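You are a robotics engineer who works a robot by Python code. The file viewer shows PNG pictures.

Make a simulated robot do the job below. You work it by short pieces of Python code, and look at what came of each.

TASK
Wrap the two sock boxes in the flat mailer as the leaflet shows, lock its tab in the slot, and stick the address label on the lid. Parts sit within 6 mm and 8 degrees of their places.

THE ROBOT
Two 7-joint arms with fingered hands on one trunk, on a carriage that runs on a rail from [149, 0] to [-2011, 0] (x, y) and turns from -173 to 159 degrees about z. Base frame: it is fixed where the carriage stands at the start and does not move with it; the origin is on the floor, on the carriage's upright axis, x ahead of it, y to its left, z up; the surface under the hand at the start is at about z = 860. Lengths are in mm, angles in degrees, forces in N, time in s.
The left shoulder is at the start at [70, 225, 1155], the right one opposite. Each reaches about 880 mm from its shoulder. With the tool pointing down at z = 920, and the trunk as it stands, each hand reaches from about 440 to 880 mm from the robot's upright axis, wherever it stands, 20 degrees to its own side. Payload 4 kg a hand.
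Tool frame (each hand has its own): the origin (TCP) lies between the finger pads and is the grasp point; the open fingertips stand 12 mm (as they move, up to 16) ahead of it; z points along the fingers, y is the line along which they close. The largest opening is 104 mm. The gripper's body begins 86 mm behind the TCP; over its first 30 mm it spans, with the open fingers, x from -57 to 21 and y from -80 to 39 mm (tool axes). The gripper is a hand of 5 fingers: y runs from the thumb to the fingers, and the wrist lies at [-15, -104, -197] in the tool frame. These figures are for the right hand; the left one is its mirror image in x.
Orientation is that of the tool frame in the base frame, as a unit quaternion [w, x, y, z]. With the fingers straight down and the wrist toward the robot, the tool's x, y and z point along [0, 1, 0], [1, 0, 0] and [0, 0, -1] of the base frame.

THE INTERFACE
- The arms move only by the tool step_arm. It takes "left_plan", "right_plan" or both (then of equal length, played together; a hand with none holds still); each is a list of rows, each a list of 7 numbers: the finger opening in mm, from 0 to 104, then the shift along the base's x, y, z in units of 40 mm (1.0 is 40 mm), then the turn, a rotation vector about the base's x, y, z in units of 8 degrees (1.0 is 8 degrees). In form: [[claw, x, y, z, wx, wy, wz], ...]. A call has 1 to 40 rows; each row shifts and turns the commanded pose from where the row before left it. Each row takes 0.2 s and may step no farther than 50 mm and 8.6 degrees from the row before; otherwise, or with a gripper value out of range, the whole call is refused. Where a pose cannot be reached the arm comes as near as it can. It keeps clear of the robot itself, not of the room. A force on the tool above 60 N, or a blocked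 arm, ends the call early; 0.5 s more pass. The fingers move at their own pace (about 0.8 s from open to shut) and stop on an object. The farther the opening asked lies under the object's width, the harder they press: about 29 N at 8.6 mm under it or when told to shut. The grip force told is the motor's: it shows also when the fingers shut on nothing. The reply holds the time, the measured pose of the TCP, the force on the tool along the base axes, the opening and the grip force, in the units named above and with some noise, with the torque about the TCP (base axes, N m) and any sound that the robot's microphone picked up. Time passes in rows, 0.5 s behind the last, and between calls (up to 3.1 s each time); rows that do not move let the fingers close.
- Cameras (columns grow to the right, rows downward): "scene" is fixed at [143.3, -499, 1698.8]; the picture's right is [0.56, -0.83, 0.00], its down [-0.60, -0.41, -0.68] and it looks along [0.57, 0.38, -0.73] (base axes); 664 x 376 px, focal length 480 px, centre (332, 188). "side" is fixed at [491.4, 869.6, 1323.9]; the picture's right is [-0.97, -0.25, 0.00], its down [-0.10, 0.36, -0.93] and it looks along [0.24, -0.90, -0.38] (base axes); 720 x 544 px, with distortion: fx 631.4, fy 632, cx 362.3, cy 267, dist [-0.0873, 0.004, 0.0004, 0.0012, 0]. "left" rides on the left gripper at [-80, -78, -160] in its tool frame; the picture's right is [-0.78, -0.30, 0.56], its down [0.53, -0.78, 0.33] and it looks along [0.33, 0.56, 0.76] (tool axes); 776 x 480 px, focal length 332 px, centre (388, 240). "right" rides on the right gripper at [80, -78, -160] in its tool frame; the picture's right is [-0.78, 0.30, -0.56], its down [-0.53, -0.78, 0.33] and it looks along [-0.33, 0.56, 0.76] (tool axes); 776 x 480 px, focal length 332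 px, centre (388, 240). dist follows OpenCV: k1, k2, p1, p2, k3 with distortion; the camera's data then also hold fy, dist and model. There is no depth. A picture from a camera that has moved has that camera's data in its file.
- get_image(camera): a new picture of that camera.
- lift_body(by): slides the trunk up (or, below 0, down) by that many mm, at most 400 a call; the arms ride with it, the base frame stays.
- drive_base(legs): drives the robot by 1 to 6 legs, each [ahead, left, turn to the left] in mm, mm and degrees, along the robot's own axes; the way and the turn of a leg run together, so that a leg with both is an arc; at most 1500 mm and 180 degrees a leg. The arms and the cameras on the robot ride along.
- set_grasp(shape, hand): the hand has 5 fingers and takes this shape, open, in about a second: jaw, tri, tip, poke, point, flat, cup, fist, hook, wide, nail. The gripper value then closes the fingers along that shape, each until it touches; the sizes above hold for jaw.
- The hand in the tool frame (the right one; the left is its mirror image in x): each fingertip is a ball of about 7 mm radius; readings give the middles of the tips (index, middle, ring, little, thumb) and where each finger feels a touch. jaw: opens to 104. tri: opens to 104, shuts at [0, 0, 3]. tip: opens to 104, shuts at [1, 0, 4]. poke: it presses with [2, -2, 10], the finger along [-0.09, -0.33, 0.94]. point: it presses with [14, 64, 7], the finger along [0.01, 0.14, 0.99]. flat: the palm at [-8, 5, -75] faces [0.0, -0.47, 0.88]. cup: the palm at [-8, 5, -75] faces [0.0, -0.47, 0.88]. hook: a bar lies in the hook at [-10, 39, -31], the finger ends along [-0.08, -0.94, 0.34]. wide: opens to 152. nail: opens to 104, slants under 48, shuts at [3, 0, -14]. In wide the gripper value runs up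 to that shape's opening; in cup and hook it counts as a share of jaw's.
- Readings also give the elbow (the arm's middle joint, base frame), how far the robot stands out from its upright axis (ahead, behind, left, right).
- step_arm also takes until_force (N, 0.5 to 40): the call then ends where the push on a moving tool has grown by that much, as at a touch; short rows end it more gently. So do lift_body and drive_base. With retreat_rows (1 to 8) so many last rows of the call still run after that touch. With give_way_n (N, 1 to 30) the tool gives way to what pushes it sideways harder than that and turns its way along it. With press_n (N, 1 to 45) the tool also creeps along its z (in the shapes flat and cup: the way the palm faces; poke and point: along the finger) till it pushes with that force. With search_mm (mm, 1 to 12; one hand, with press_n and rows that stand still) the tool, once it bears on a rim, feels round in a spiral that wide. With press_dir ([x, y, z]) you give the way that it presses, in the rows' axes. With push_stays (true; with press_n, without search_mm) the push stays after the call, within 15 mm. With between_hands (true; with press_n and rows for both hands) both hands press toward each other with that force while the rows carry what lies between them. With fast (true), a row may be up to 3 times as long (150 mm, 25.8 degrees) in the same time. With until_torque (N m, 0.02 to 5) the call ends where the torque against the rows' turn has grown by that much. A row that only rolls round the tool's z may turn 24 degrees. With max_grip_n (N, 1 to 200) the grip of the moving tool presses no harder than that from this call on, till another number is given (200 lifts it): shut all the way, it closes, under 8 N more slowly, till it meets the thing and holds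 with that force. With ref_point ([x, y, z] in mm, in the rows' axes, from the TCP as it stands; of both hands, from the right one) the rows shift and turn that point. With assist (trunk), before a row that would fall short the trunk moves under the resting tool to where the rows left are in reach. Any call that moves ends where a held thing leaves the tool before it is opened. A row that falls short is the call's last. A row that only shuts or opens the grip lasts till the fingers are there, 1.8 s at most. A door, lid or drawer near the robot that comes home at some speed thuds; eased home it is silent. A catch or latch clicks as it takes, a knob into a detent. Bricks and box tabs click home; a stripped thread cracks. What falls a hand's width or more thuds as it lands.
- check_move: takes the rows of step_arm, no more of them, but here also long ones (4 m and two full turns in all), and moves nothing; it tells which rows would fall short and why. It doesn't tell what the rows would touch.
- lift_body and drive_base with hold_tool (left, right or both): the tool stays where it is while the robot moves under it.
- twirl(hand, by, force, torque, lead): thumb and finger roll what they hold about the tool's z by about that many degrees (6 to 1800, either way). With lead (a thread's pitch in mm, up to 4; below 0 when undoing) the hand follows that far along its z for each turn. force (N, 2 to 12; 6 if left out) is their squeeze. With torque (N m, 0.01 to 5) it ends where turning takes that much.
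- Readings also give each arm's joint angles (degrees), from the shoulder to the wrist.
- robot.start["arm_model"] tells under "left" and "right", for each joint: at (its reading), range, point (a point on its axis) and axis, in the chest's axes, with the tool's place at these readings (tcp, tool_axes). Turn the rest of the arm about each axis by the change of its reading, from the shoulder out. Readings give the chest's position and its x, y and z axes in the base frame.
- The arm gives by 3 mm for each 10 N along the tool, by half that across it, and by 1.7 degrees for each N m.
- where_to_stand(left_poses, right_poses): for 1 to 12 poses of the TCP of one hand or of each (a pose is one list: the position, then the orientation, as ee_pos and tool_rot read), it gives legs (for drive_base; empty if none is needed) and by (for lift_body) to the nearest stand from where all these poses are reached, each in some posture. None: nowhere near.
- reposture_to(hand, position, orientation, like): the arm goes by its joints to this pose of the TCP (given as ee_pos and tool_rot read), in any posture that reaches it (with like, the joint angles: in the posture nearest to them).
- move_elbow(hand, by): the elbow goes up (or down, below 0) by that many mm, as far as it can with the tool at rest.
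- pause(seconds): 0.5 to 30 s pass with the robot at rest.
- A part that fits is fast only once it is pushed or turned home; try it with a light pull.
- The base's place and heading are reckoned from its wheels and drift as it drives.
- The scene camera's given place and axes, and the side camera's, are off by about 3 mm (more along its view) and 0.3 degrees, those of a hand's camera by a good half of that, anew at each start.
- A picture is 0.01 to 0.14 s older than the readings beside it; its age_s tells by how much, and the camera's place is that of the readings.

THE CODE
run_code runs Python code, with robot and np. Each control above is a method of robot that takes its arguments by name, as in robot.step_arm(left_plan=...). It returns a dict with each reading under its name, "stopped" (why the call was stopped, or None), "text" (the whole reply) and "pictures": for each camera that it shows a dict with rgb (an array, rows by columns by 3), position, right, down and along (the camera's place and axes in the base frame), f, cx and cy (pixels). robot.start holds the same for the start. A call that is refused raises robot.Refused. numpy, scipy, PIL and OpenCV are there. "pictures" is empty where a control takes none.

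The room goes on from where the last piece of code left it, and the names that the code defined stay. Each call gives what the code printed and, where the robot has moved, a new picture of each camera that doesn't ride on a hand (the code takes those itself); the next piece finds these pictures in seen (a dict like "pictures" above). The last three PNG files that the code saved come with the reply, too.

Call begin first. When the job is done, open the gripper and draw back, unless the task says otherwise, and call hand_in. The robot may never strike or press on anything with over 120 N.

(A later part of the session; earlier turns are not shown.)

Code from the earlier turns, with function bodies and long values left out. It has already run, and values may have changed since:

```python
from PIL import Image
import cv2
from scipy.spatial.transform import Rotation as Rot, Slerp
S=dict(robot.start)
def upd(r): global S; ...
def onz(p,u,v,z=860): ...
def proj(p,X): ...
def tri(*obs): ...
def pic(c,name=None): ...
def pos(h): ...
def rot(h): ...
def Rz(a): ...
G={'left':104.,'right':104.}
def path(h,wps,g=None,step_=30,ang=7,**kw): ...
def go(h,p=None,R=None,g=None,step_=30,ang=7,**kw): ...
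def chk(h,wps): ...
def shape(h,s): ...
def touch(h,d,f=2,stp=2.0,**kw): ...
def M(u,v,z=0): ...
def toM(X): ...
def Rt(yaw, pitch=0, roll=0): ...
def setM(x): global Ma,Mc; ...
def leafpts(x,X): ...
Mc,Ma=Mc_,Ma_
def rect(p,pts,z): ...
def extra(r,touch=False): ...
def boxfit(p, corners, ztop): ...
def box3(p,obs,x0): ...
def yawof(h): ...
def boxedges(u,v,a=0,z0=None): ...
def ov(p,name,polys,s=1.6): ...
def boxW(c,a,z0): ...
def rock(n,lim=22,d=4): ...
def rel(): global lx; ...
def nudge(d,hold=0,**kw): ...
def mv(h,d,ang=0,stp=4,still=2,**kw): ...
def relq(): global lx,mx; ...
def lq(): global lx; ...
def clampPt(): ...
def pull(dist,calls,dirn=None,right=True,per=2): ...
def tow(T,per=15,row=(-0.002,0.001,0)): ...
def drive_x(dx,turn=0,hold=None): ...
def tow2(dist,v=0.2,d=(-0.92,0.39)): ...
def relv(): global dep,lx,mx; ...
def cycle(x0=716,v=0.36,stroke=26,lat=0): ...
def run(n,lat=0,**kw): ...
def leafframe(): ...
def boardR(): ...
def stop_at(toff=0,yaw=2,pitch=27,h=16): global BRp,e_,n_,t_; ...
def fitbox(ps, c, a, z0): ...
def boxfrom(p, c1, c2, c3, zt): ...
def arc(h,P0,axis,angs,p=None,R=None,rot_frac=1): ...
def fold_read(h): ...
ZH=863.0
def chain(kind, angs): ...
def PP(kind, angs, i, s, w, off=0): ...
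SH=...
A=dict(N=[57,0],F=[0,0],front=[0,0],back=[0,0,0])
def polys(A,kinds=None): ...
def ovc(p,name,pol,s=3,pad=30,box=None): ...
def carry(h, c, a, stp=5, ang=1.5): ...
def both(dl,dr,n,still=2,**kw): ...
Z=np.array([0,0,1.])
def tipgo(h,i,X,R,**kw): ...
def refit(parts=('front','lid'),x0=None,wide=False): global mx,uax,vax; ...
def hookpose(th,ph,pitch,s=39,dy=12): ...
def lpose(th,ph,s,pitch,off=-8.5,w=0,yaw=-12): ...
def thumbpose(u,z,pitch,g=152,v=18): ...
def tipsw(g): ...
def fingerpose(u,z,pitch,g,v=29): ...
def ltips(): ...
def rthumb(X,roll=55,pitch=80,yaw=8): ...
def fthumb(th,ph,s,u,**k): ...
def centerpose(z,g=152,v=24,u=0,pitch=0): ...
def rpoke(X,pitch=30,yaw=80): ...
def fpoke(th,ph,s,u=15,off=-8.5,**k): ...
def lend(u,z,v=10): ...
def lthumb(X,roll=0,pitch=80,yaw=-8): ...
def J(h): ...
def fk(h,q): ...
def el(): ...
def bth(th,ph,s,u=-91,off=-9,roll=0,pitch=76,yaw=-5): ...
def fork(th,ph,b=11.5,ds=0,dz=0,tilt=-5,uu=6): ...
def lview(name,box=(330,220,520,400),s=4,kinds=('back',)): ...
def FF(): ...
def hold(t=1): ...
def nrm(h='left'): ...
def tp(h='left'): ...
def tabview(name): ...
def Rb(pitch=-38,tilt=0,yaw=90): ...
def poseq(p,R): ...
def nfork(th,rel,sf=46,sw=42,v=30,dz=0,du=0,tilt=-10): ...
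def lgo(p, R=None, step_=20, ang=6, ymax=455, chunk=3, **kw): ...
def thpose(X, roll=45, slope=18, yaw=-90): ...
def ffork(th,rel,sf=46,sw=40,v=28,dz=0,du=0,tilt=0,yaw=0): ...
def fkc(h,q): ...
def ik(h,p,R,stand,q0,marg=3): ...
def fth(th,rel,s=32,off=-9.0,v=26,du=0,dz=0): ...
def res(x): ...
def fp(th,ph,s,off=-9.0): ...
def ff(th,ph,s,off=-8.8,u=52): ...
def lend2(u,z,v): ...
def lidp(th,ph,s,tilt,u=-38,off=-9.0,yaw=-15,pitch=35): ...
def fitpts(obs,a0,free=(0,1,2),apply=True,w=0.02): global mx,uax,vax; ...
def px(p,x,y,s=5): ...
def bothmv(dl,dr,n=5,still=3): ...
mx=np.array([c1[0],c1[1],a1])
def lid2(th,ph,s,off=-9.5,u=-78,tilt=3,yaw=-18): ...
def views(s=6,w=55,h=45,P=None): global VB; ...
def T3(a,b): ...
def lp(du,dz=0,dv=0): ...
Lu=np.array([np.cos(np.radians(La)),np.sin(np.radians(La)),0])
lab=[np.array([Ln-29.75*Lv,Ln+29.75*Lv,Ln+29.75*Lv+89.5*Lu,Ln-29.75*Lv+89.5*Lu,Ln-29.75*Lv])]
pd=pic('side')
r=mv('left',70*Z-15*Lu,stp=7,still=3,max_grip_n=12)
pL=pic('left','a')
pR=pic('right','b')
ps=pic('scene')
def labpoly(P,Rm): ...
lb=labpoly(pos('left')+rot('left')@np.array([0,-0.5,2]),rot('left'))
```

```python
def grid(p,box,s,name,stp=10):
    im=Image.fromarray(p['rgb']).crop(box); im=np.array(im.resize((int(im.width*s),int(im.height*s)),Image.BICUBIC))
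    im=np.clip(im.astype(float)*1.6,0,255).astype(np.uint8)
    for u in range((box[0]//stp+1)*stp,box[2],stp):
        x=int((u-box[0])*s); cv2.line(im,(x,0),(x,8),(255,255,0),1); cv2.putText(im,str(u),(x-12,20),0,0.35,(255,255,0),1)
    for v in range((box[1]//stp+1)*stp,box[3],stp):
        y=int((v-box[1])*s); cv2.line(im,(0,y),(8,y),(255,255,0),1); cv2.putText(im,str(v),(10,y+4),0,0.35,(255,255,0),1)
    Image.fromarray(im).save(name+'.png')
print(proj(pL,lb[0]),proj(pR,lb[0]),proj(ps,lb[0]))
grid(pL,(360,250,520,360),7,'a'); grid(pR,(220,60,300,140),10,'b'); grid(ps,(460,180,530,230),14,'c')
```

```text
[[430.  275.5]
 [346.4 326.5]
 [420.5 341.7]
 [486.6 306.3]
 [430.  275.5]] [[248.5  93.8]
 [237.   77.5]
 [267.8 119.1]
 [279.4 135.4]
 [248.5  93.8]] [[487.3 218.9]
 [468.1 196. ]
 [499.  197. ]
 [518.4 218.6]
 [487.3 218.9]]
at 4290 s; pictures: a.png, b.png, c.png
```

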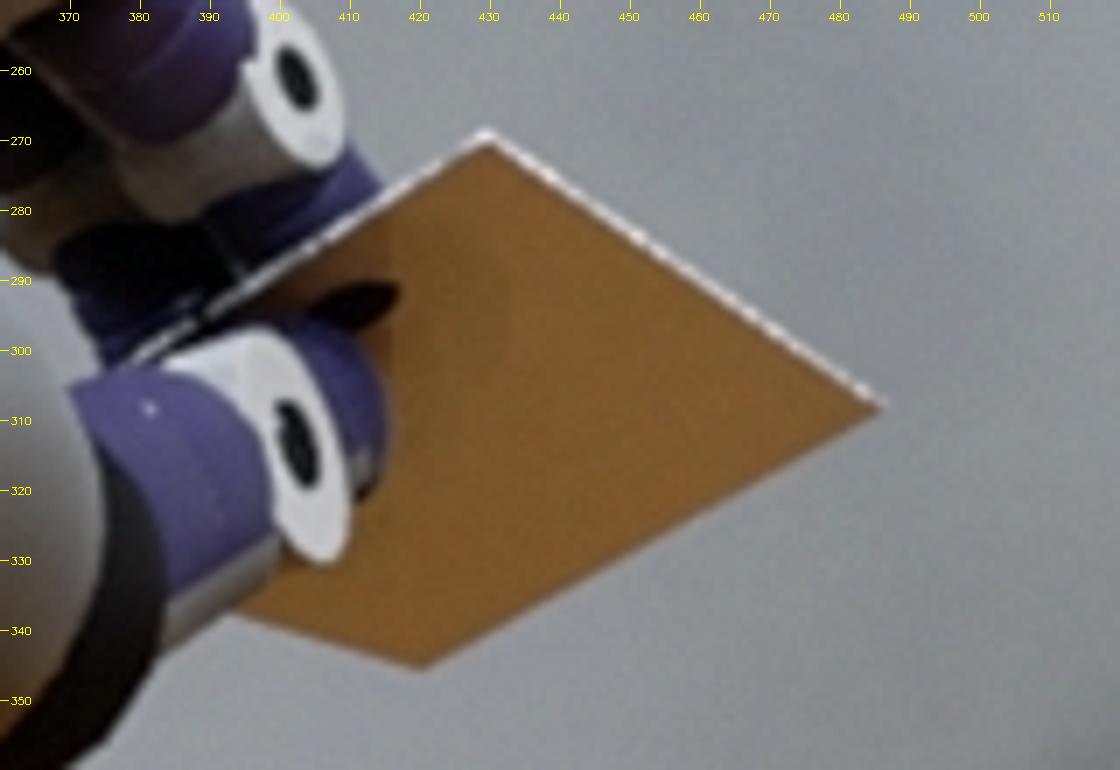

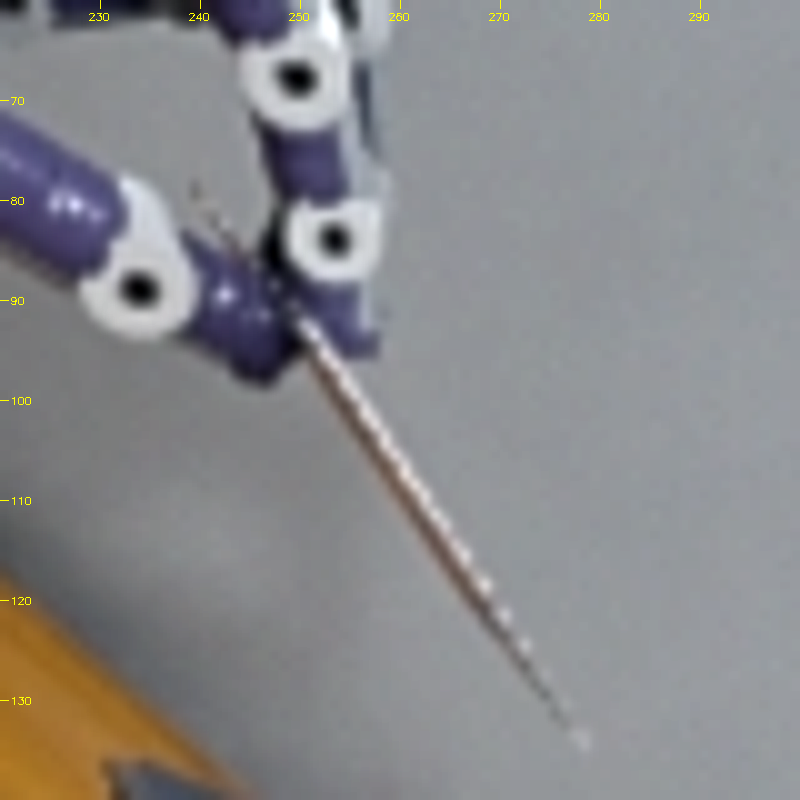

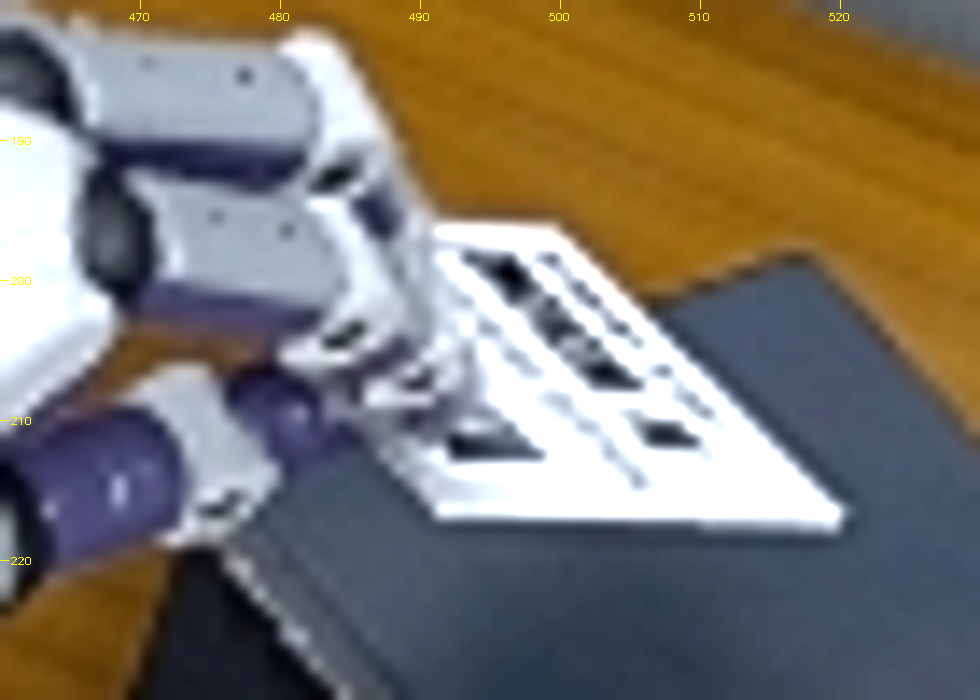

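```python
from scipy.optimize import least_squares
LW,LL=60,90
def labT(x):  # corners in tool frame: near(-x), near(+x), far(+x), far(-x)
    Rm=Rot.from_rotvec(np.radians(x[3:6])).as_matrix()
    return np.array([x[:3]+Rm@np.array(c) for c in [(-LW/2,0,0),(LW/2,0,0),(LW/2,0,LL),(-LW/2,0,LL)]])
def labW(x,P=None,Rm=None):
    P=pos('left') if P is None else P; Rm=rot('left') if Rm is None else Rm
    return P+labT(x)@Rm.T
def dline(a,b,q):
    d=(b-a)/np.linalg.norm(b-a); return d[0]*(q[1]-a[1])-d[1]*(q[0]-a[0])
P0,R0_=pos('left').copy(),rot('left').copy()
def res(x,wR=0.5,wS=0.2):
    W=labW(x,P0,R0_); a=proj(pL,W); b=proj(pR,W); c=proj(ps,W)
    r=[*(a[0]-[429.5,269.5]),*(a[2]-[420.2,345.7]),*(a[3]-[486.3,308]),dline(a[0],a[1],(380,301)),dline(a[1],a[2],(393,337.5))]
    r+=list(wR*np.r_[b[3]-[279,135],b[0]-[249.8,91.5]])
    r+=list(wS*np.r_[c[0]-[491,217],c[2]-[499.6,196.3],c[3]-[520.6,217.3]])
    r+=[(x[1]+0.3)*1.0]
    return np.array(r)
for w in ((0.5,0.2),(0.05,0.02)):
    s=least_squares(res,np.array([0,0,-9,0,0,0.]),args=w); print(np.round(s.x,2),np.round(s.fun,1)); print(labT(s.x))
lx_=s.x.copy()
```

```text
[ -1.5   0.7 -11.6   2.2   1.1  -1.8] [ 0.   0.  -0.4 -0.2  0.5 -0.4  0.3 -0.5 -0.3  0.1 -0.3  0.5 -0.6  0.3 -0.5  0.3 -0.6  0.4  1. ]
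[[-31.5   1.6 -10.9]
 [ 28.5  -0.2 -12.2]
 [ 30.2  -3.7  77.7]
 [-29.7  -1.9  79. ]]
[ -1.8   0.3 -12.4   2.2   1.1  -1.6] [ 0.   0.  -0.6 -0.2  0.7 -0.3  0.2 -0.6 -0.1  0.  -0.1  0.  -0.1  0.  -0.1  0.  -0.1  0.   0.6]
[[-31.8   1.1 -11.8]
 [ 28.2  -0.5 -13. ]
 [ 29.9  -3.9  76.9]
 [-30.   -2.3  78.1]]
at 4290 s; pictures: none, as the robot has not moved
```

```python
print(mx,Mc,Ma,S['robot x, y, heading'],S['chest position'],S['trunk travel left (down, up)'])
setM(mx)
ZL=ZH+58
RLp=Rt(Ma,65); PLp=M(-33,15.7,ZL+32)
for bx in (-100,0,70):
  for hd in (-15,0,10,20):
    for cz_ in (1178,):
        e,q,elb=ik('left',PLp,RLp,(bx,hd,cz_),np.array([50,25,-60,100,-40,-60,100.]))
        out=f'{bx} {hd} L {e:.1f} {np.round(q)} {np.round(elb)}'
        for yw in (Ma+100,Ma+80):
            e,q,elb=ik('right',M(38,15.7,ZL+10),Rt(yw,25),(bx,hd,cz_),np.array([60,30,-80,70,0,30,90.]))
            out+=f'\n      R{yw:.0f} {e:.1f} {np.round(q)} {np.round(elb)}'
        print(out)
print([j['range'] for j in robot.start['arm_model']['left']['joints']] if 'joints' in robot.start['arm_model']['left'] else robot.start['arm_model']['left'])
```

```text
[645.3  40.7 -32. ] [645.3  40.7 864. ] -32.0 [70.0, 3.1, -34.6] [69.4, -0.1, 1181.7] [-675.0, 265.0]
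-100 -15 L 0.0 [ 36.  54. -56.  94. -85. -28. 145.] [ 223.  423. 1013.]
      R68 56.3 [ 79. -20. -91.   8. -31.  44.  96.] [ 241. -185. 1120.]
      R48 22.9 [ 79. -20. -90.  12. -42.  30. 116.] [ 241. -184. 1117.]
-100 0 L 0.0 [ 51.  35. -70.  80. -93. -24. 153.] [ 201.  402. 1002.]
      R68 12.0 [ 80.  -4. -87.   7. -32.  54.  97.] [ 303. -179. 1120.]
      R48 0.0 [  86.    9. -108.   43.  -33.   19.  128.] [ 308. -260. 1148.]
-100 10 L 0.0 [ 67.  21. -94.  69. -89. -32. 163.] [ 206.  387. 1049.]
      R68 0.0 [  83.   21. -101.   37.  -20.   42.  102.] [ 343. -254. 1136.]
      R48 0.0 [  93.   26. -119.   61.  -25.    9.  128.] [ 339. -288. 1183.]
-100 20 L 0.0 [ 44.  -5. -40.  55. -36.  19.  62.] [133. 279. 945.]
      R68 0.0 [  83.   41. -100.   55.  -25.   34.  106.] [ 365. -294. 1144.]
      R48 0.0 [  99.   42. -126.   74.  -10.    2.  115.] [ 363. -301. 1206.]
0 -15 L 0.0 [ 36.  66. -71. 113. -73. -44. 134.] [ 300.  465. 1055.]
      R68 0.0 [  84.   -7. -105.   35.  -20.   41.  103.] [ 346. -262. 1136.]
      R48 0.0 [  95.   -4. -124.   59.    3.    7.  107.] [ 346. -286. 1198.]
0 0 L 0.0 [ 45.  45. -74. 103. -75. -32. 131.] [ 254.  453. 1005.]
      R68 0.0 [  88.   21. -108.   64.  -22.   26.  108.] [ 394. -329. 1160.]
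      R48 0.0 [  98.   20. -123.   80.   13.   -5.   94.] [ 394. -326. 1212.]
0 10 L 0.0 [ 49.  32. -76.  94. -80. -25. 134.] [228. 434. 987.]
      R68 0.0 [  91.   37. -111.   77.  -22.   19.  109.] [ 419. -349. 1174.]
      R48 0.0 [  98.   37. -122.   90.   17.  -11.   86.] [ 418. -348. 1207.]
0 20 L 0.0 [ 55.  19. -82.  85. -88. -23. 145.] [209. 415. 991.]
      R68 0.0 [  90.   55. -109.   87.  -34.   17.  118.] [ 434. -365. 1171.]
      R48 0.0 [  96.   54. -118.  100.   21.  -16.   76.] [ 433. -365. 1192.]
70 -15 L 0.0 [ 32.  70. -74. 125. -74. -53. 128.] [ 349.  482. 1066.]
      R68 0.0 [  90.    5. -112.   67.  -15.   23.  105.] [ 405. -335. 1172.]
      R48 0.0 [  97.    5. -121.   81.   15.   -7.   92.] [ 404. -334. 1212.]
70 0 L 0.0 [ 37.  50. -71. 116. -72. -36. 121.] [283. 474. 996.]
      R68 0.0 [  94.   28. -116.   85.  -17.   12.  108.] [ 449. -367. 1192.]
      R48 0.0 [  95.   28. -116.   97.   19.  -18.   81.] [ 447. -371. 1194.]
70 10 L 0.0 [ 43.  38. -75. 108. -73. -29. 122.] [257. 460. 977.]
      R68 0.0 [  97.   43. -120.   95.  -21.    7.  111.] [ 472. -379. 1201.]
      R48 0.0 [  91.   45. -111.  106.   20.  -24.   74.] [ 467. -389. 1174.]
70 20 L 0.0 [ 46.  26. -77. 100. -77. -23. 126.] [228. 438. 963.]
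      R68 0.0 [ 104.   57. -129.  104.   -6.    4.   95.] [ 490. -383. 1214.]
      R48 0.0 [  83.   62. -102.  115.   21.  -28.   68.] [ 477. -401. 1152.]
{'at': [72.77, 12.32, -33.9, 88.03, 30.24, -111.17, 35.18], 'range': [[-66.0, 170.0], [-23.0, 147.0], [-147.0, 147.0], [2.0, 144.0], [-164.0, 164.0], [-115.0, 115.0], [-172.0, 172.0]], 'point': [[70.0, 155.0, 0.0], [70.0, 225.0, 0.0], [165.2, 246.7, -29.5], [394.4, 286.6, -83.2], [452.9, 236.2, -13.0], [538.1, 119.3, 149.5], [571.1, 119.3, 105.6]], 'axis': [[0.0, -1.0, 0.0], [0.2962, 0.0, 0.9551], [-0.9331, -0.2133, 0.2894], [0.0039, -0.8109, -0.5852], [-0.3913, 0.5373, -0.7471], [-0.4602, -0.8173, -0.3467], [-0.6018, 0.0, 0.7986]], 'slides': [False, False, False, False, False, False, False], 'tcp': [642.5, 104.3, -47.7], 'tool_axes': [[0.0, 1.0, 0.0], [1.0, 0.0, 0.0], [0.0, 0.0, -1.0]]}
at 4290 s; pictures: none, as the robot has not moved
```

```python
drive_x(-100,0); print(S['left_finger_gap'],S['left_finger_force'],pos('left'),pos('right'))
drive_x(0,22); print(S['left_finger_gap'],S['left_finger_force'],pos('left'),pos('right')); el()
print(G)
pL2=pic('left'); W=labW(lx_); ovc(pL2,'a',[np.vstack([W,W[:1]])],4,pad=50)
```

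```text
None [-29.6, -3.3, -34.4] [469.1, 40.6, 1108.1] [-15.6, -556.9, 1186.8]
0.2 11.6 [ 671.  -403.5 1039.4] [ 317.9 -754.8 1081.3]
None [-28.4, 3.6, -12.1] [418.0, 227.9, 1104.4] [196.7, -506.2, 1187.7]
0.2 12.5 [ 771.1 -106.7 1039.2] [ 578.6 -565.2 1081.8]
elbows [418.0, 227.9, 1104.4] [196.7, -506.2, 1187.7] JL [77.2, 19.0, -96.4, 72.5, -30.4, -61.9, 112.7] JR [91.9, 44.2, -98.9, 20.3, -10.3, 78.9, 92.3]
{'left': 0, 'right': 104.0}
at 4296 s; pictures: scene, side, a.png
```

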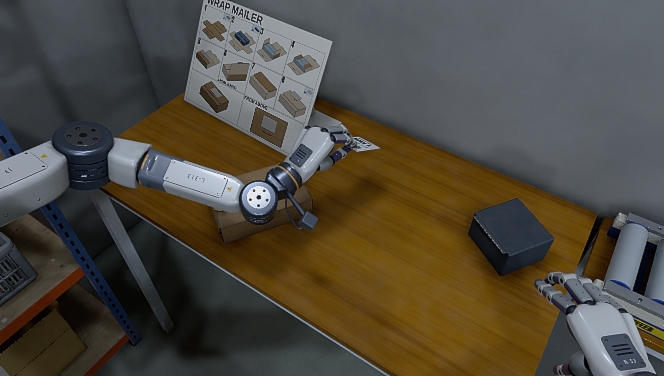

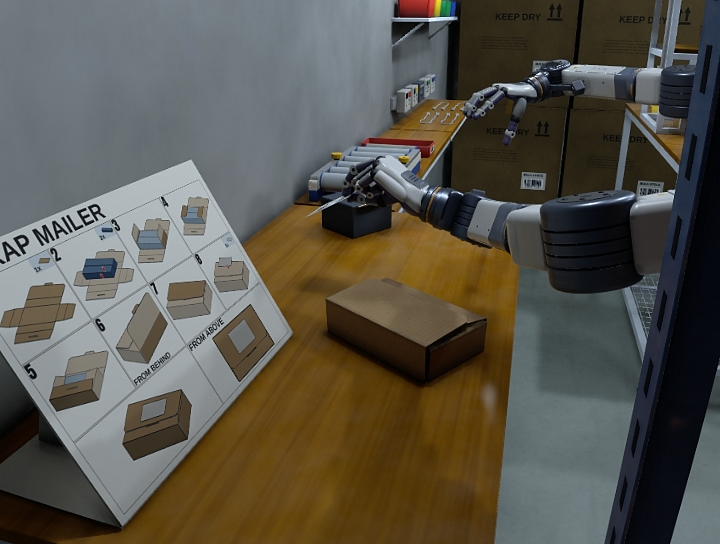

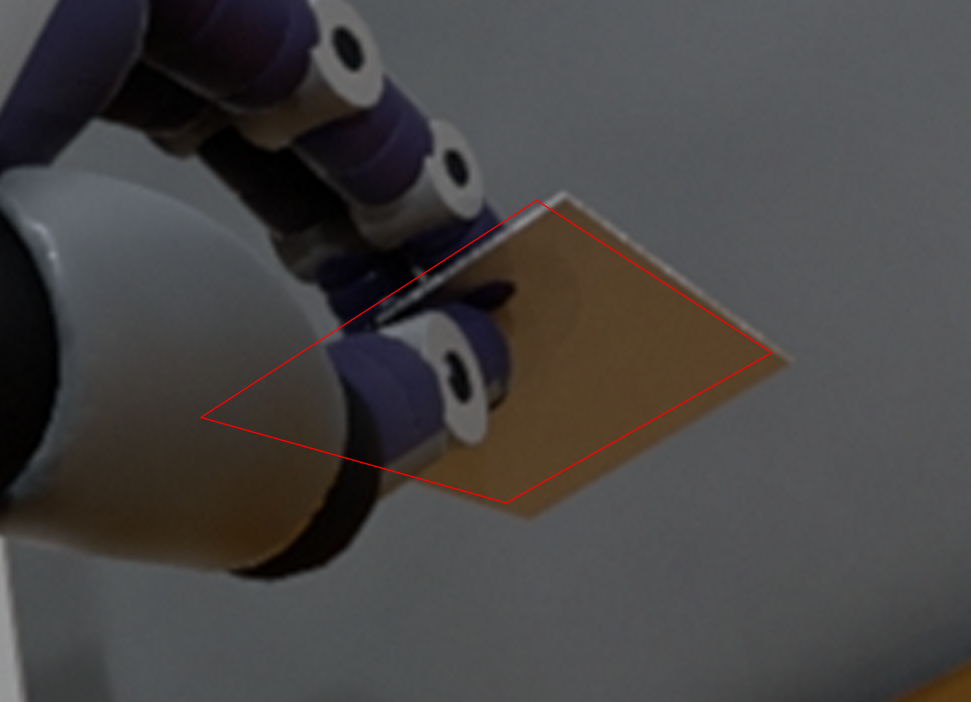

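```python
grid(pL,(360,250,520,360),7,'a'); grid(pL2,(360,250,520,360),7,'b')
pL3=pic('left'); grid(pL3,(360,250,520,360),7,'c'); print(S['left_fingertips'],S['left_touch'])
```

```text
[[-8.9, 6.3, 2.8], [7.8, 4.2, 2.6], [25.2, -4.7, -65.9], [37.3, -4.4, -70.3], [-1.5, -6.2, 2.0]] [[-9.1, 1.3, 3.1], [7.2, 0.0, 3.5], None, None, [-0.1, 0.7, 2.4]]
at 4298 s; pictures: a.png, b.png, c.png
```

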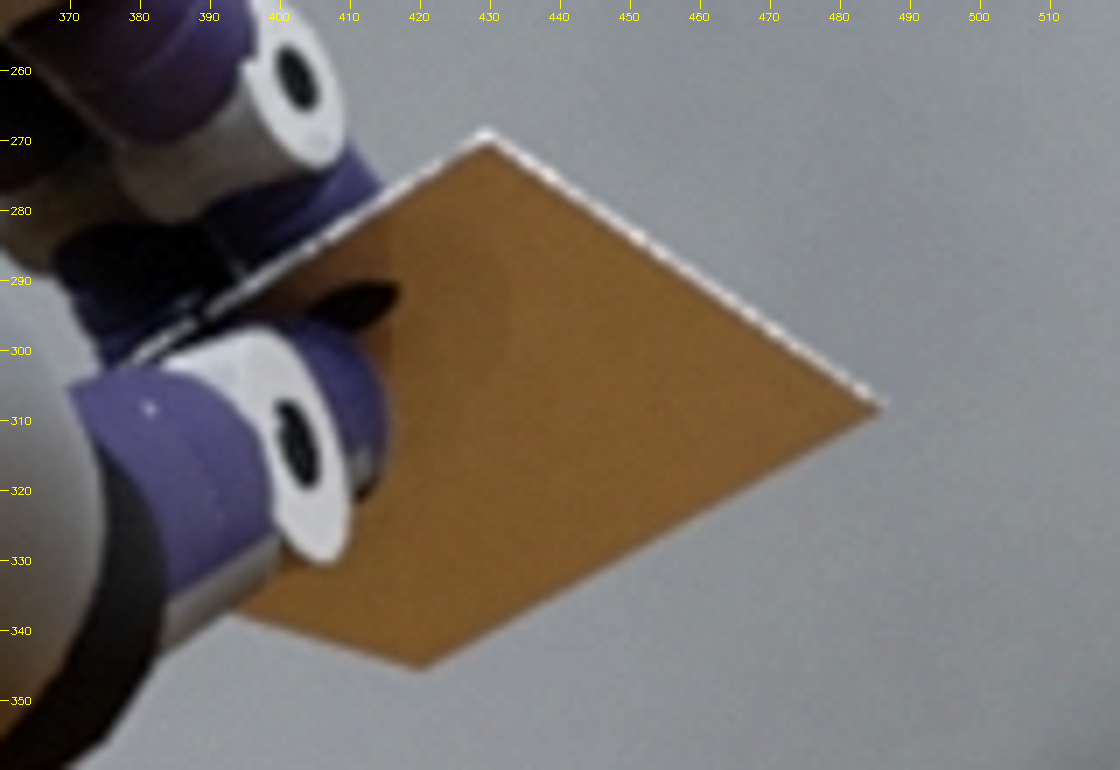

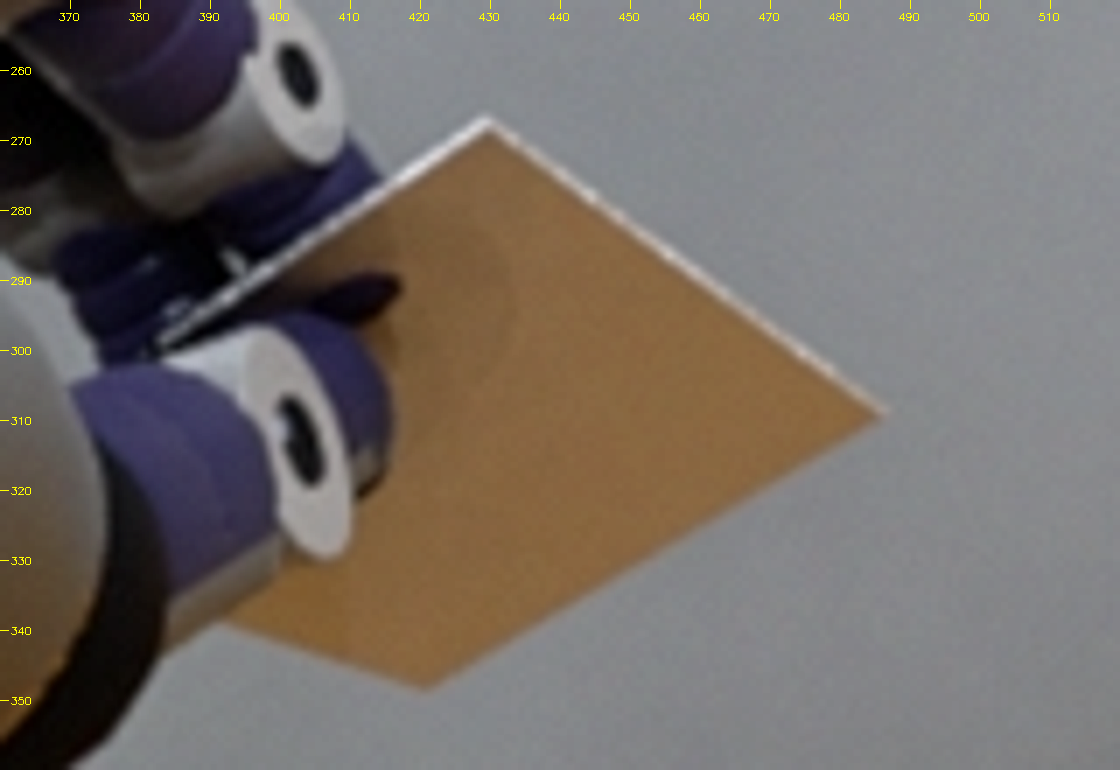

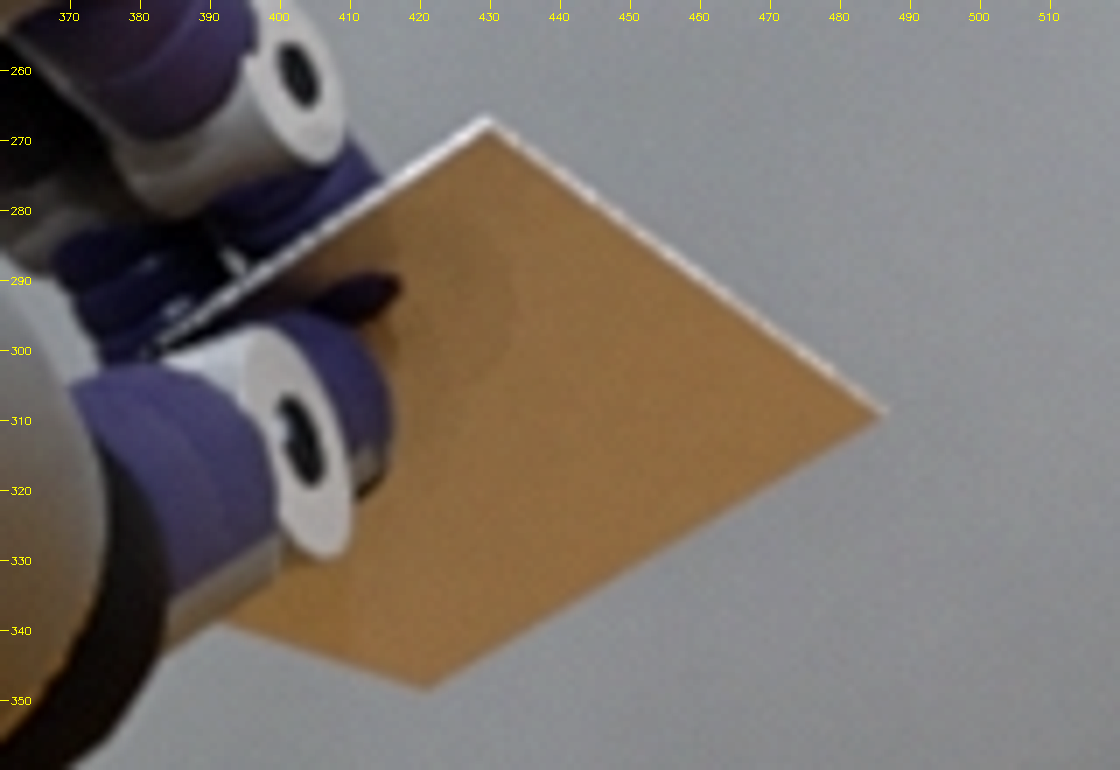

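```python
hold(0.5)
lgo(np.array([690,-20,1040.]),Rt(Ma+8,65),max_grip_n=12)
print(pos('left'),S['left_finger_gap'],S['left_finger_force'])
extra(upd(robot.move_elbow(hand='left',by=-70))); el()
drive_x(0,22,hold='left'); hold(0.5); el(); print(pos('left'),pos('right'),S['left_finger_gap'],S['left_finger_force'])
pL3=pic('left','b'); grid(pL3,(360,250,520,360),7,'c')
```

```text
FL [-0.06, 0.23, 0.24] FR [-0.17, 0.03, -0.2] touch [True, True, False, False, True]
elbows [376.7, 372.9, 1118.6] [195.3, -507.2, 1188.3] JL [76.7, 44.4, -98.8, 101.0, -41.2, -54.2, 119.6] JR [91.8, 44.4, -98.8, 20.8, -10.2, 78.5, 92.2]
[ 689.4  -18.9 1040.5] 0.1 11.6
elbows [351.9, 371.0, 1050.4] [195.3, -507.2, 1188.3] JL [58.2, 43.6, -74.3, 100.9, -43.6, -44.8, 106.5] JR [91.8, 44.4, -98.8, 20.8, -10.2, 78.5, 92.2]
None [-29.2, 0.3, 9.5] [294.6, 332.0, 1039.0] [364.0, -390.5, 1185.3]
FL [-0.44, 0.34, 0.12] FR [-0.05, 0.03, -0.05] touch [True, True, False, False, True]
elbows [294.6, 332.0, 1039.0] [364.0, -390.5, 1185.3] JL [63.8, 11.7, -78.3, 78.5, -49.0, -32.3, 109.3] JR [92.0, 44.4, -98.9, 20.8, -10.3, 78.6, 92.4]
[ 691.5  -24.  1039.4] [ 744.2 -302.8 1081.6] 0.0 11.8
at 4309 s; pictures: scene, side, b.png, c.png
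```

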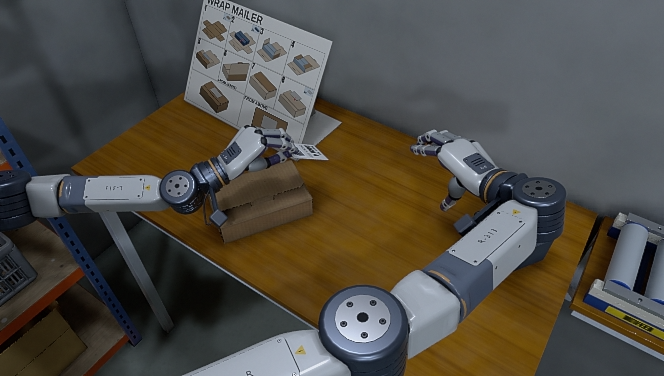

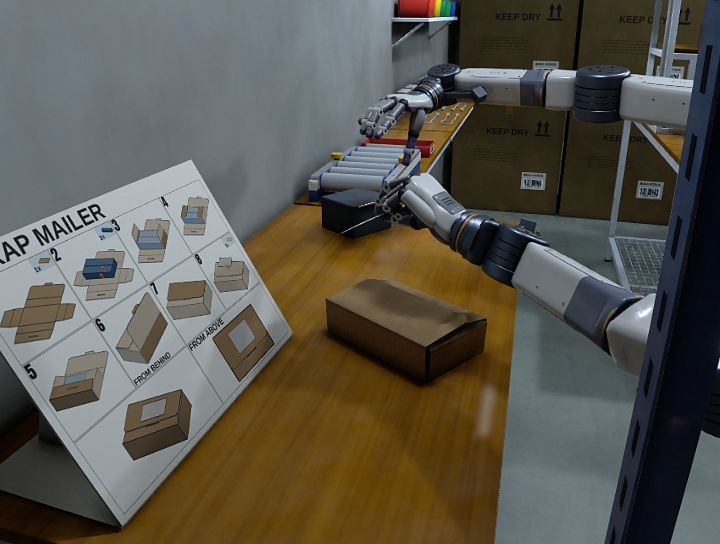

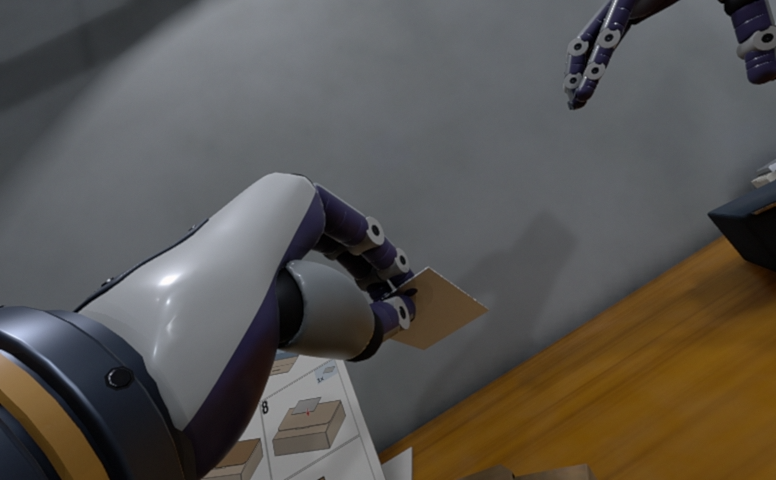

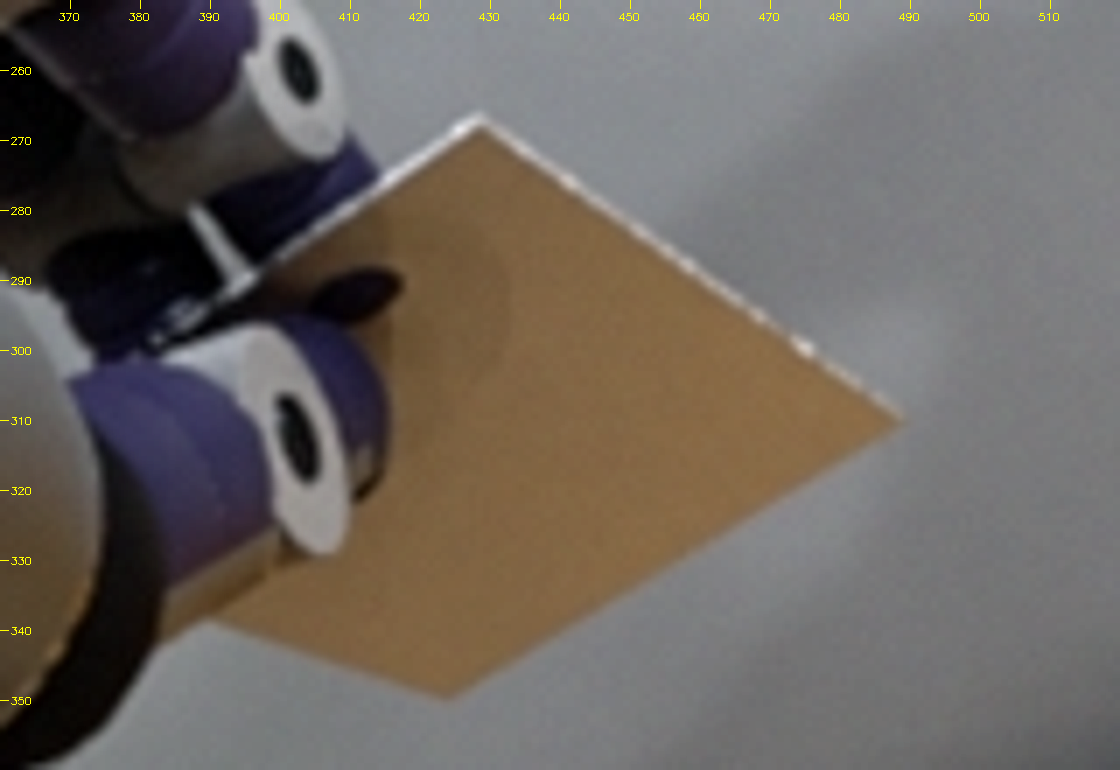

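```python
lgo(M(-33,15.7,1012),Rt(Ma,65),max_grip_n=12)
shape('right','poke'); print(S['right_fingertips'],G)
RR=Rt(Ma+100,25)
chk('right',[(M(150,-120,1060),RR),(M(90,-30,1010),RR),(M(38,15.7,935),RR)])
path('right',[(M(150,-120,1060),RR),(M(100,-40,1010),RR)]); el()
pR=pic('right','b'); pL=pic('left','a')
```

```text
elbows [222.7, 435.4, 1011.7] [365.9, -392.5, 1187.5] JL [54.6, 31.4, -72.4, 94.4, -66.3, -20.7, 124.6] JR [92.0, 44.4, -98.8, 20.8, -10.3, 78.6, 92.4]
[[0.7, 7.1, 4.4], [-8.6, -3.6, -44.0], [-24.4, -6.7, -50.7], [-37.4, -9.5, -56.0], [9.6, 0.9, -36.9]] {'left': 0.0, 'right': 104.0}
every row is in reach
right fingertips at the last pose, as now bent (base frame): [[688.0, 42.0, 933.0], [686.0, 10.0, 973.0], [699.0, -1.0, 977.0], [709.0, -10.0, 982.0], [671.0, 24.0, 969.0]]
elbows [223.5, 432.3, 1010.5] [375.7, -365.3, 1200.0] JL [55.0, 31.5, -72.6, 94.7, -65.2, -20.9, 123.8] JR [96.4, 39.7, -108.8, 64.0, -21.3, 38.1, 109.7]
at 4318 s; pictures: scene, side, b.png, a.png
```

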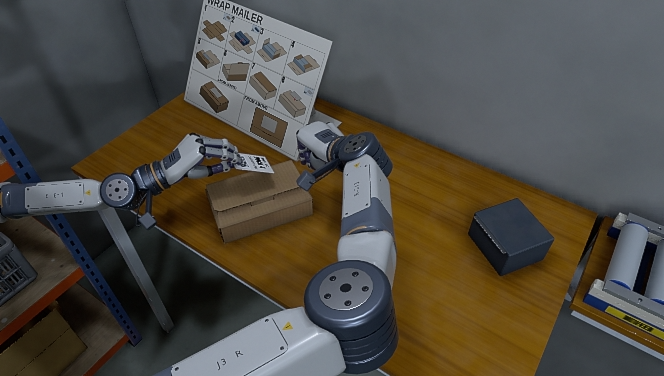

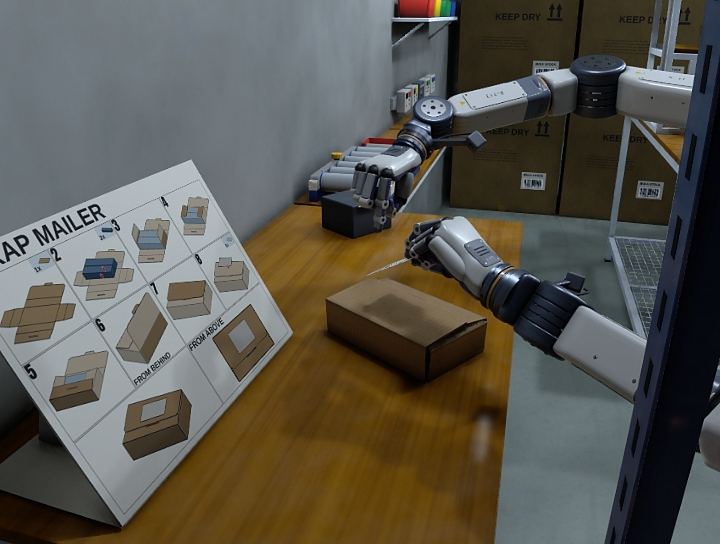

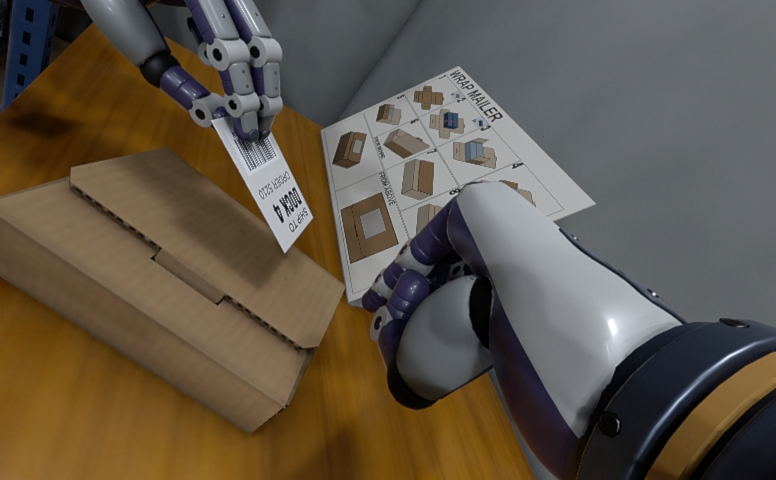

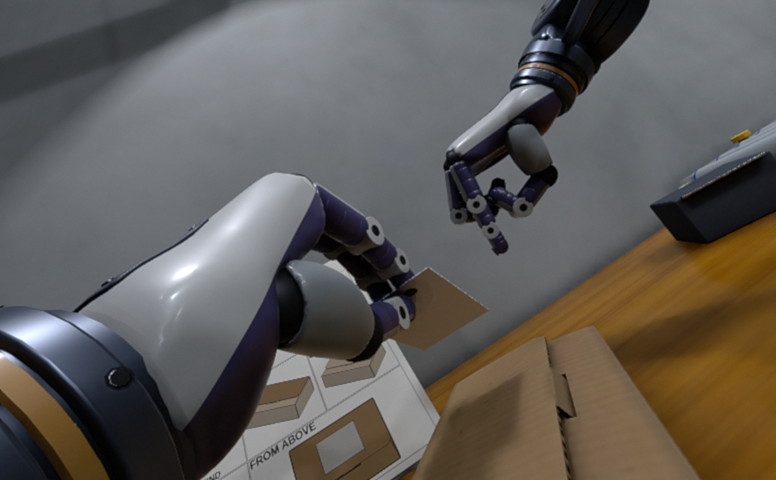

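```python
print(A)
grid(pR,(0,90,380,450),3.2,'a',20); grid(pL,(360,250,720,480),3.4,'b',20)
```

```text
{'N': [90, 90], 'F': [90, 90], 'front': [90, 90], 'back': [90, 90, 88]}
at 4318 s; pictures: a.png, b.png
```

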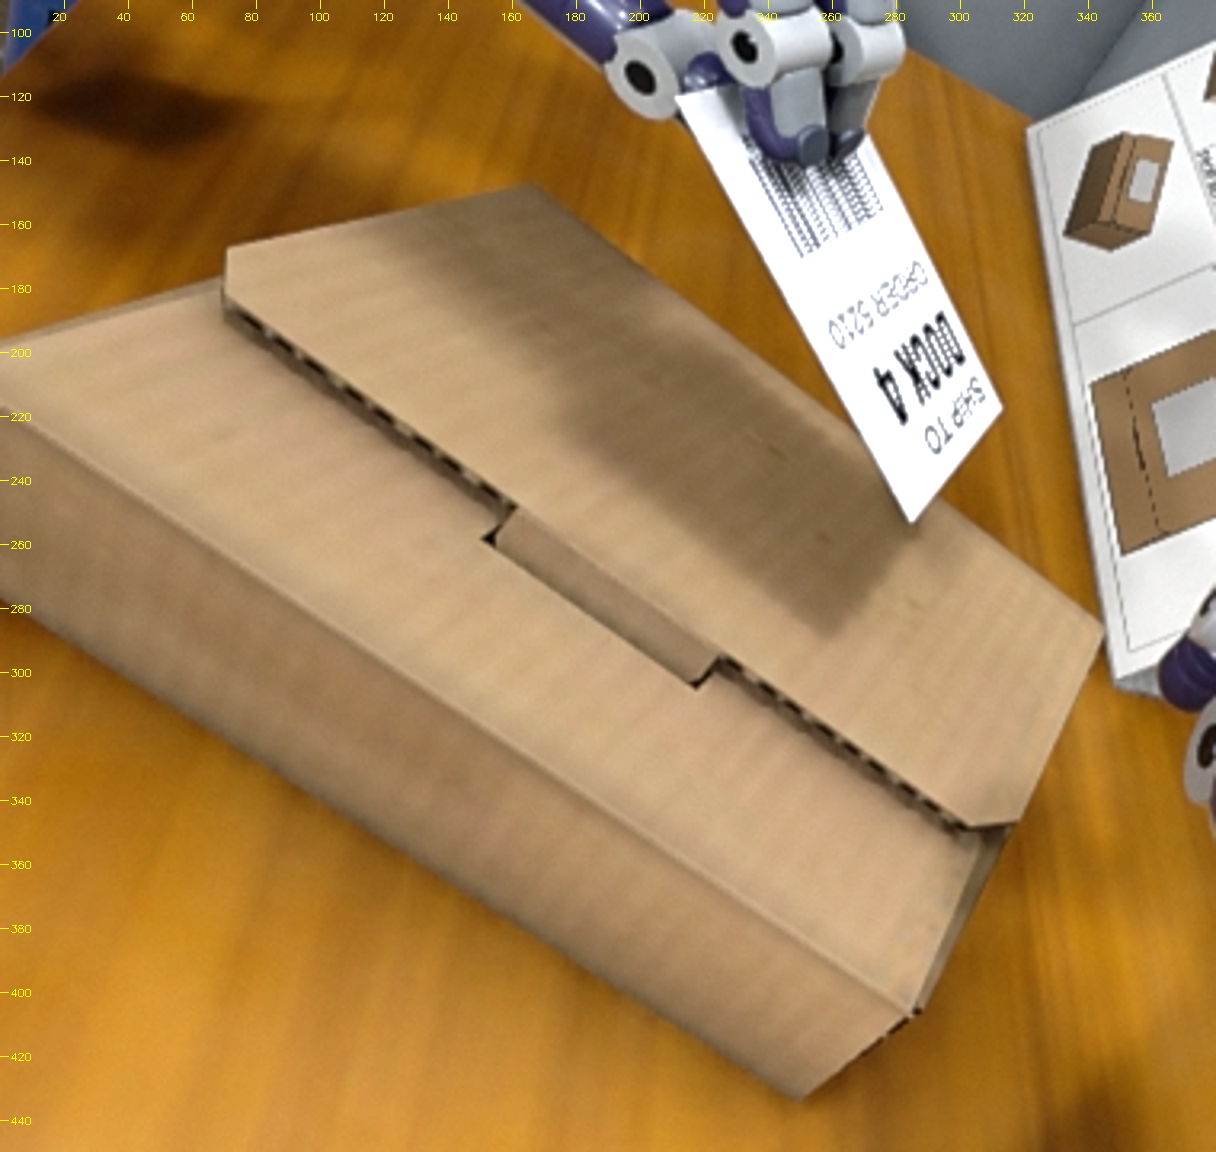

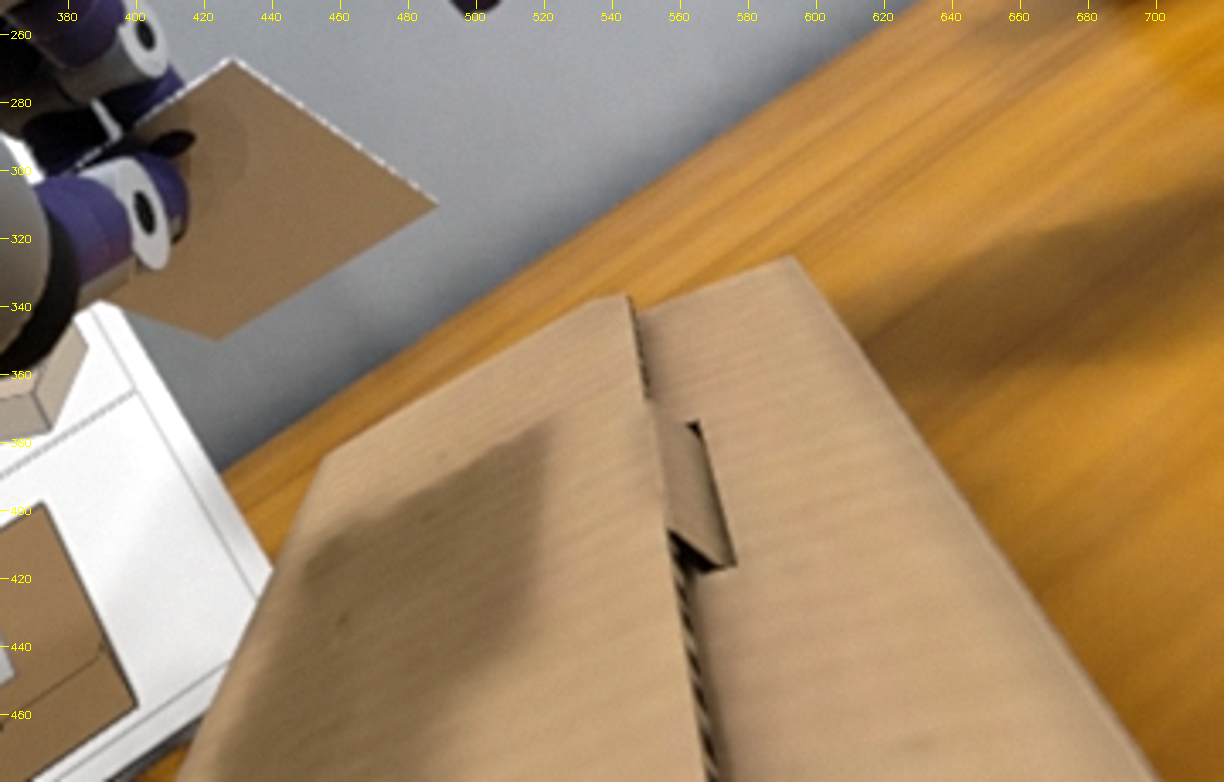

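```python
print(SH['back'])
for nm,a,b in [('backfar',(344.5,285),(455.5,384)),('ch1',(318.5,346.5),(534,338)),('ch2',(302,347.5),(545,336.5)),('tabF',(225.5,294.5),(550.5,367)),('tabN',(162,248),(556.5,406)),('labN-',(211.5,119.5),(428.7,267.5)),('labF-',(285,253),(489,310)),('labF+',(313.5,217.3),(424,350))]:
    X,e=tri((pR,*a),(pL,*b)); print(nm,np.round(np.r_[toM(X)[:2],X[2]],1),np.round(e,1))
for nm,a,z in [('backnear',(167,147.5),920),('backfar',(344.5,285),920),('chN1',(71.5,167),925),('chN2',(70.5,184.5),925)]:
    X=onz(pR,*a,z); print(nm,np.round(np.r_[toM(X)[:2],X[2]],1))
hold(0.5); print(pos('left'))
```

```text
[[(0, -101.5), (54.8, -101.5), (54.8, 101.5), (0, 101.5), (0, -101.5)], [(0, -101.5), (85.5, -101.5), (96, -91), (96, 91), (85.5, 101.5), (0, 101.5)], [(0, -25), (10, -25), (15.5, -20), (15.5, 20), (10, 25), (0, 25)]]
backfar [ 99.5  65.3 919.1] [0.3 0.3]
ch1 [100.4 -19.9 926. ] [0.1 0.1]
ch2 [ 89.5 -29.6 926.4] [0.1 0.1]
tabF [ 25.3 -29.2 925.6] [0. 0.]
tabN [-24.9 -28.1 925.3] [0.3 0.3]
labN- [ -38.7  -13.6 1018. ] [0.8 0.8]
labF- [ 38.5 -12.9 972.8] [0.6 0.6]
labF+ [ 36.4  47.4 969.8] [0.4 0.4]
backnear [-98.3  65.2 920. ]
backfar [ 99.2  63.8 920. ]
chN1 [-100.7  -16.5  925. ]
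chN2 [-89. -28. 925.]
FL [0.13, 0.06, -0.02] FR [0.4, 0.23, -0.08] touch [True, True, False, False, True]
[ 625.5   70.2 1011.5]
at 4319 s; pictures: scene, side
```

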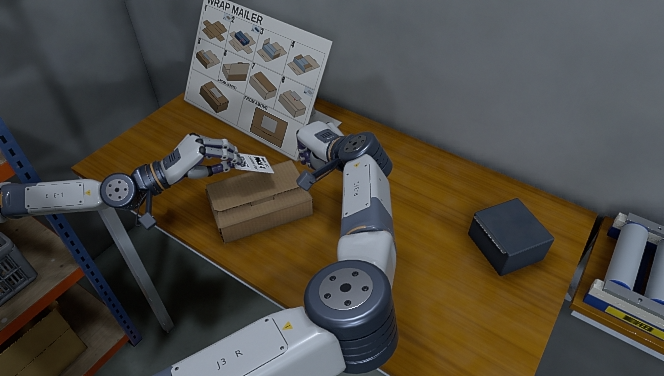

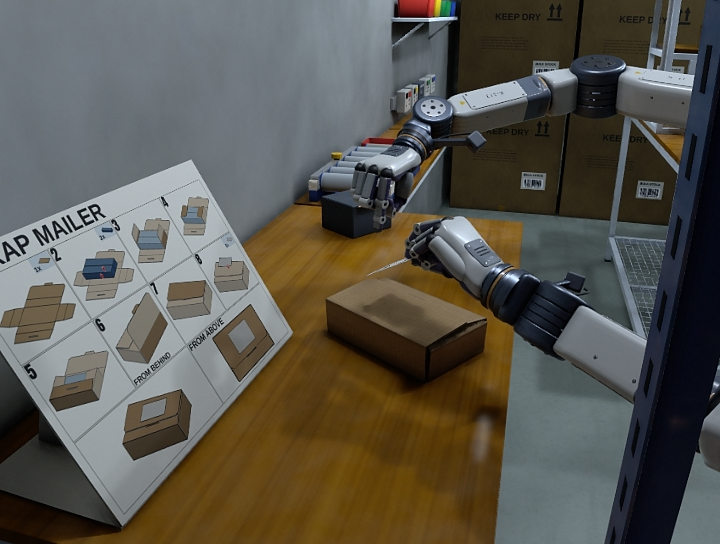

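```python
Fm=M(37.45,17.25,971.3); Ft=M(45,18.7,927)
dR=Rz(-2.5)
Pt=Ft+dR@(pos('left')-Fm); Rtg=dR@rot('left')
lgo(Pt+np.array([0,0,15]),Rtg,step_=10,ang=2,max_grip_n=12)
r=touch('left',Pt-pos('left'),f=1.5,stp=2,max_grip_n=12); hold(0.5)
TPK=np.array(S['right_fingertips'][0]); TPK=np.array([0.8,7.0,4.3])
def rp(u,v,z,R=None):
    R=RR if R is None else R
    return (M(u,v,z)-R@TPK,R)
go('right',*rp(62,8,965),step_=15); hold(0.5)
pR=pic('right'); pL=pic('left'); Image.fromarray(pR['rgb']).save('c.png')
grid(pR,(60,40,440,400),3.2,'a',20); grid(pL,(360,180,720,480),3.4,'b',20); el()
```

```text
elbows [217.0, 422.0, 995.7] [375.7, -365.3, 1200.0] JL [51.9, 29.4, -70.7, 88.2, -88.3, -17.5, 144.7] JR [96.2, 39.7, -108.8, 64.0, -21.3, 38.0, 109.5]
touch: None [632.3  69.7 967.8] F [0.5, 0.5, -0.3]
FL [-0.16, 0.17, 0.21] FR [0.34, 0.01, 0.02] touch [True, True, False, False, True]
FL [-0.02, -0.14, -0.51] FR [0.16, 0.25, -0.11] touch [True, True, False, False, True]
elbows [222.2, 419.5, 991.1] [392.0, -337.6, 1180.8] JL [51.6, 28.9, -72.4, 86.5, -92.5, -19.4, 148.8] JR [91.6, 34.7, -108.2, 64.7, -21.2, 30.5, 108.9]
at 4325 s; pictures: scene, side, c.png, a.png, b.png
```

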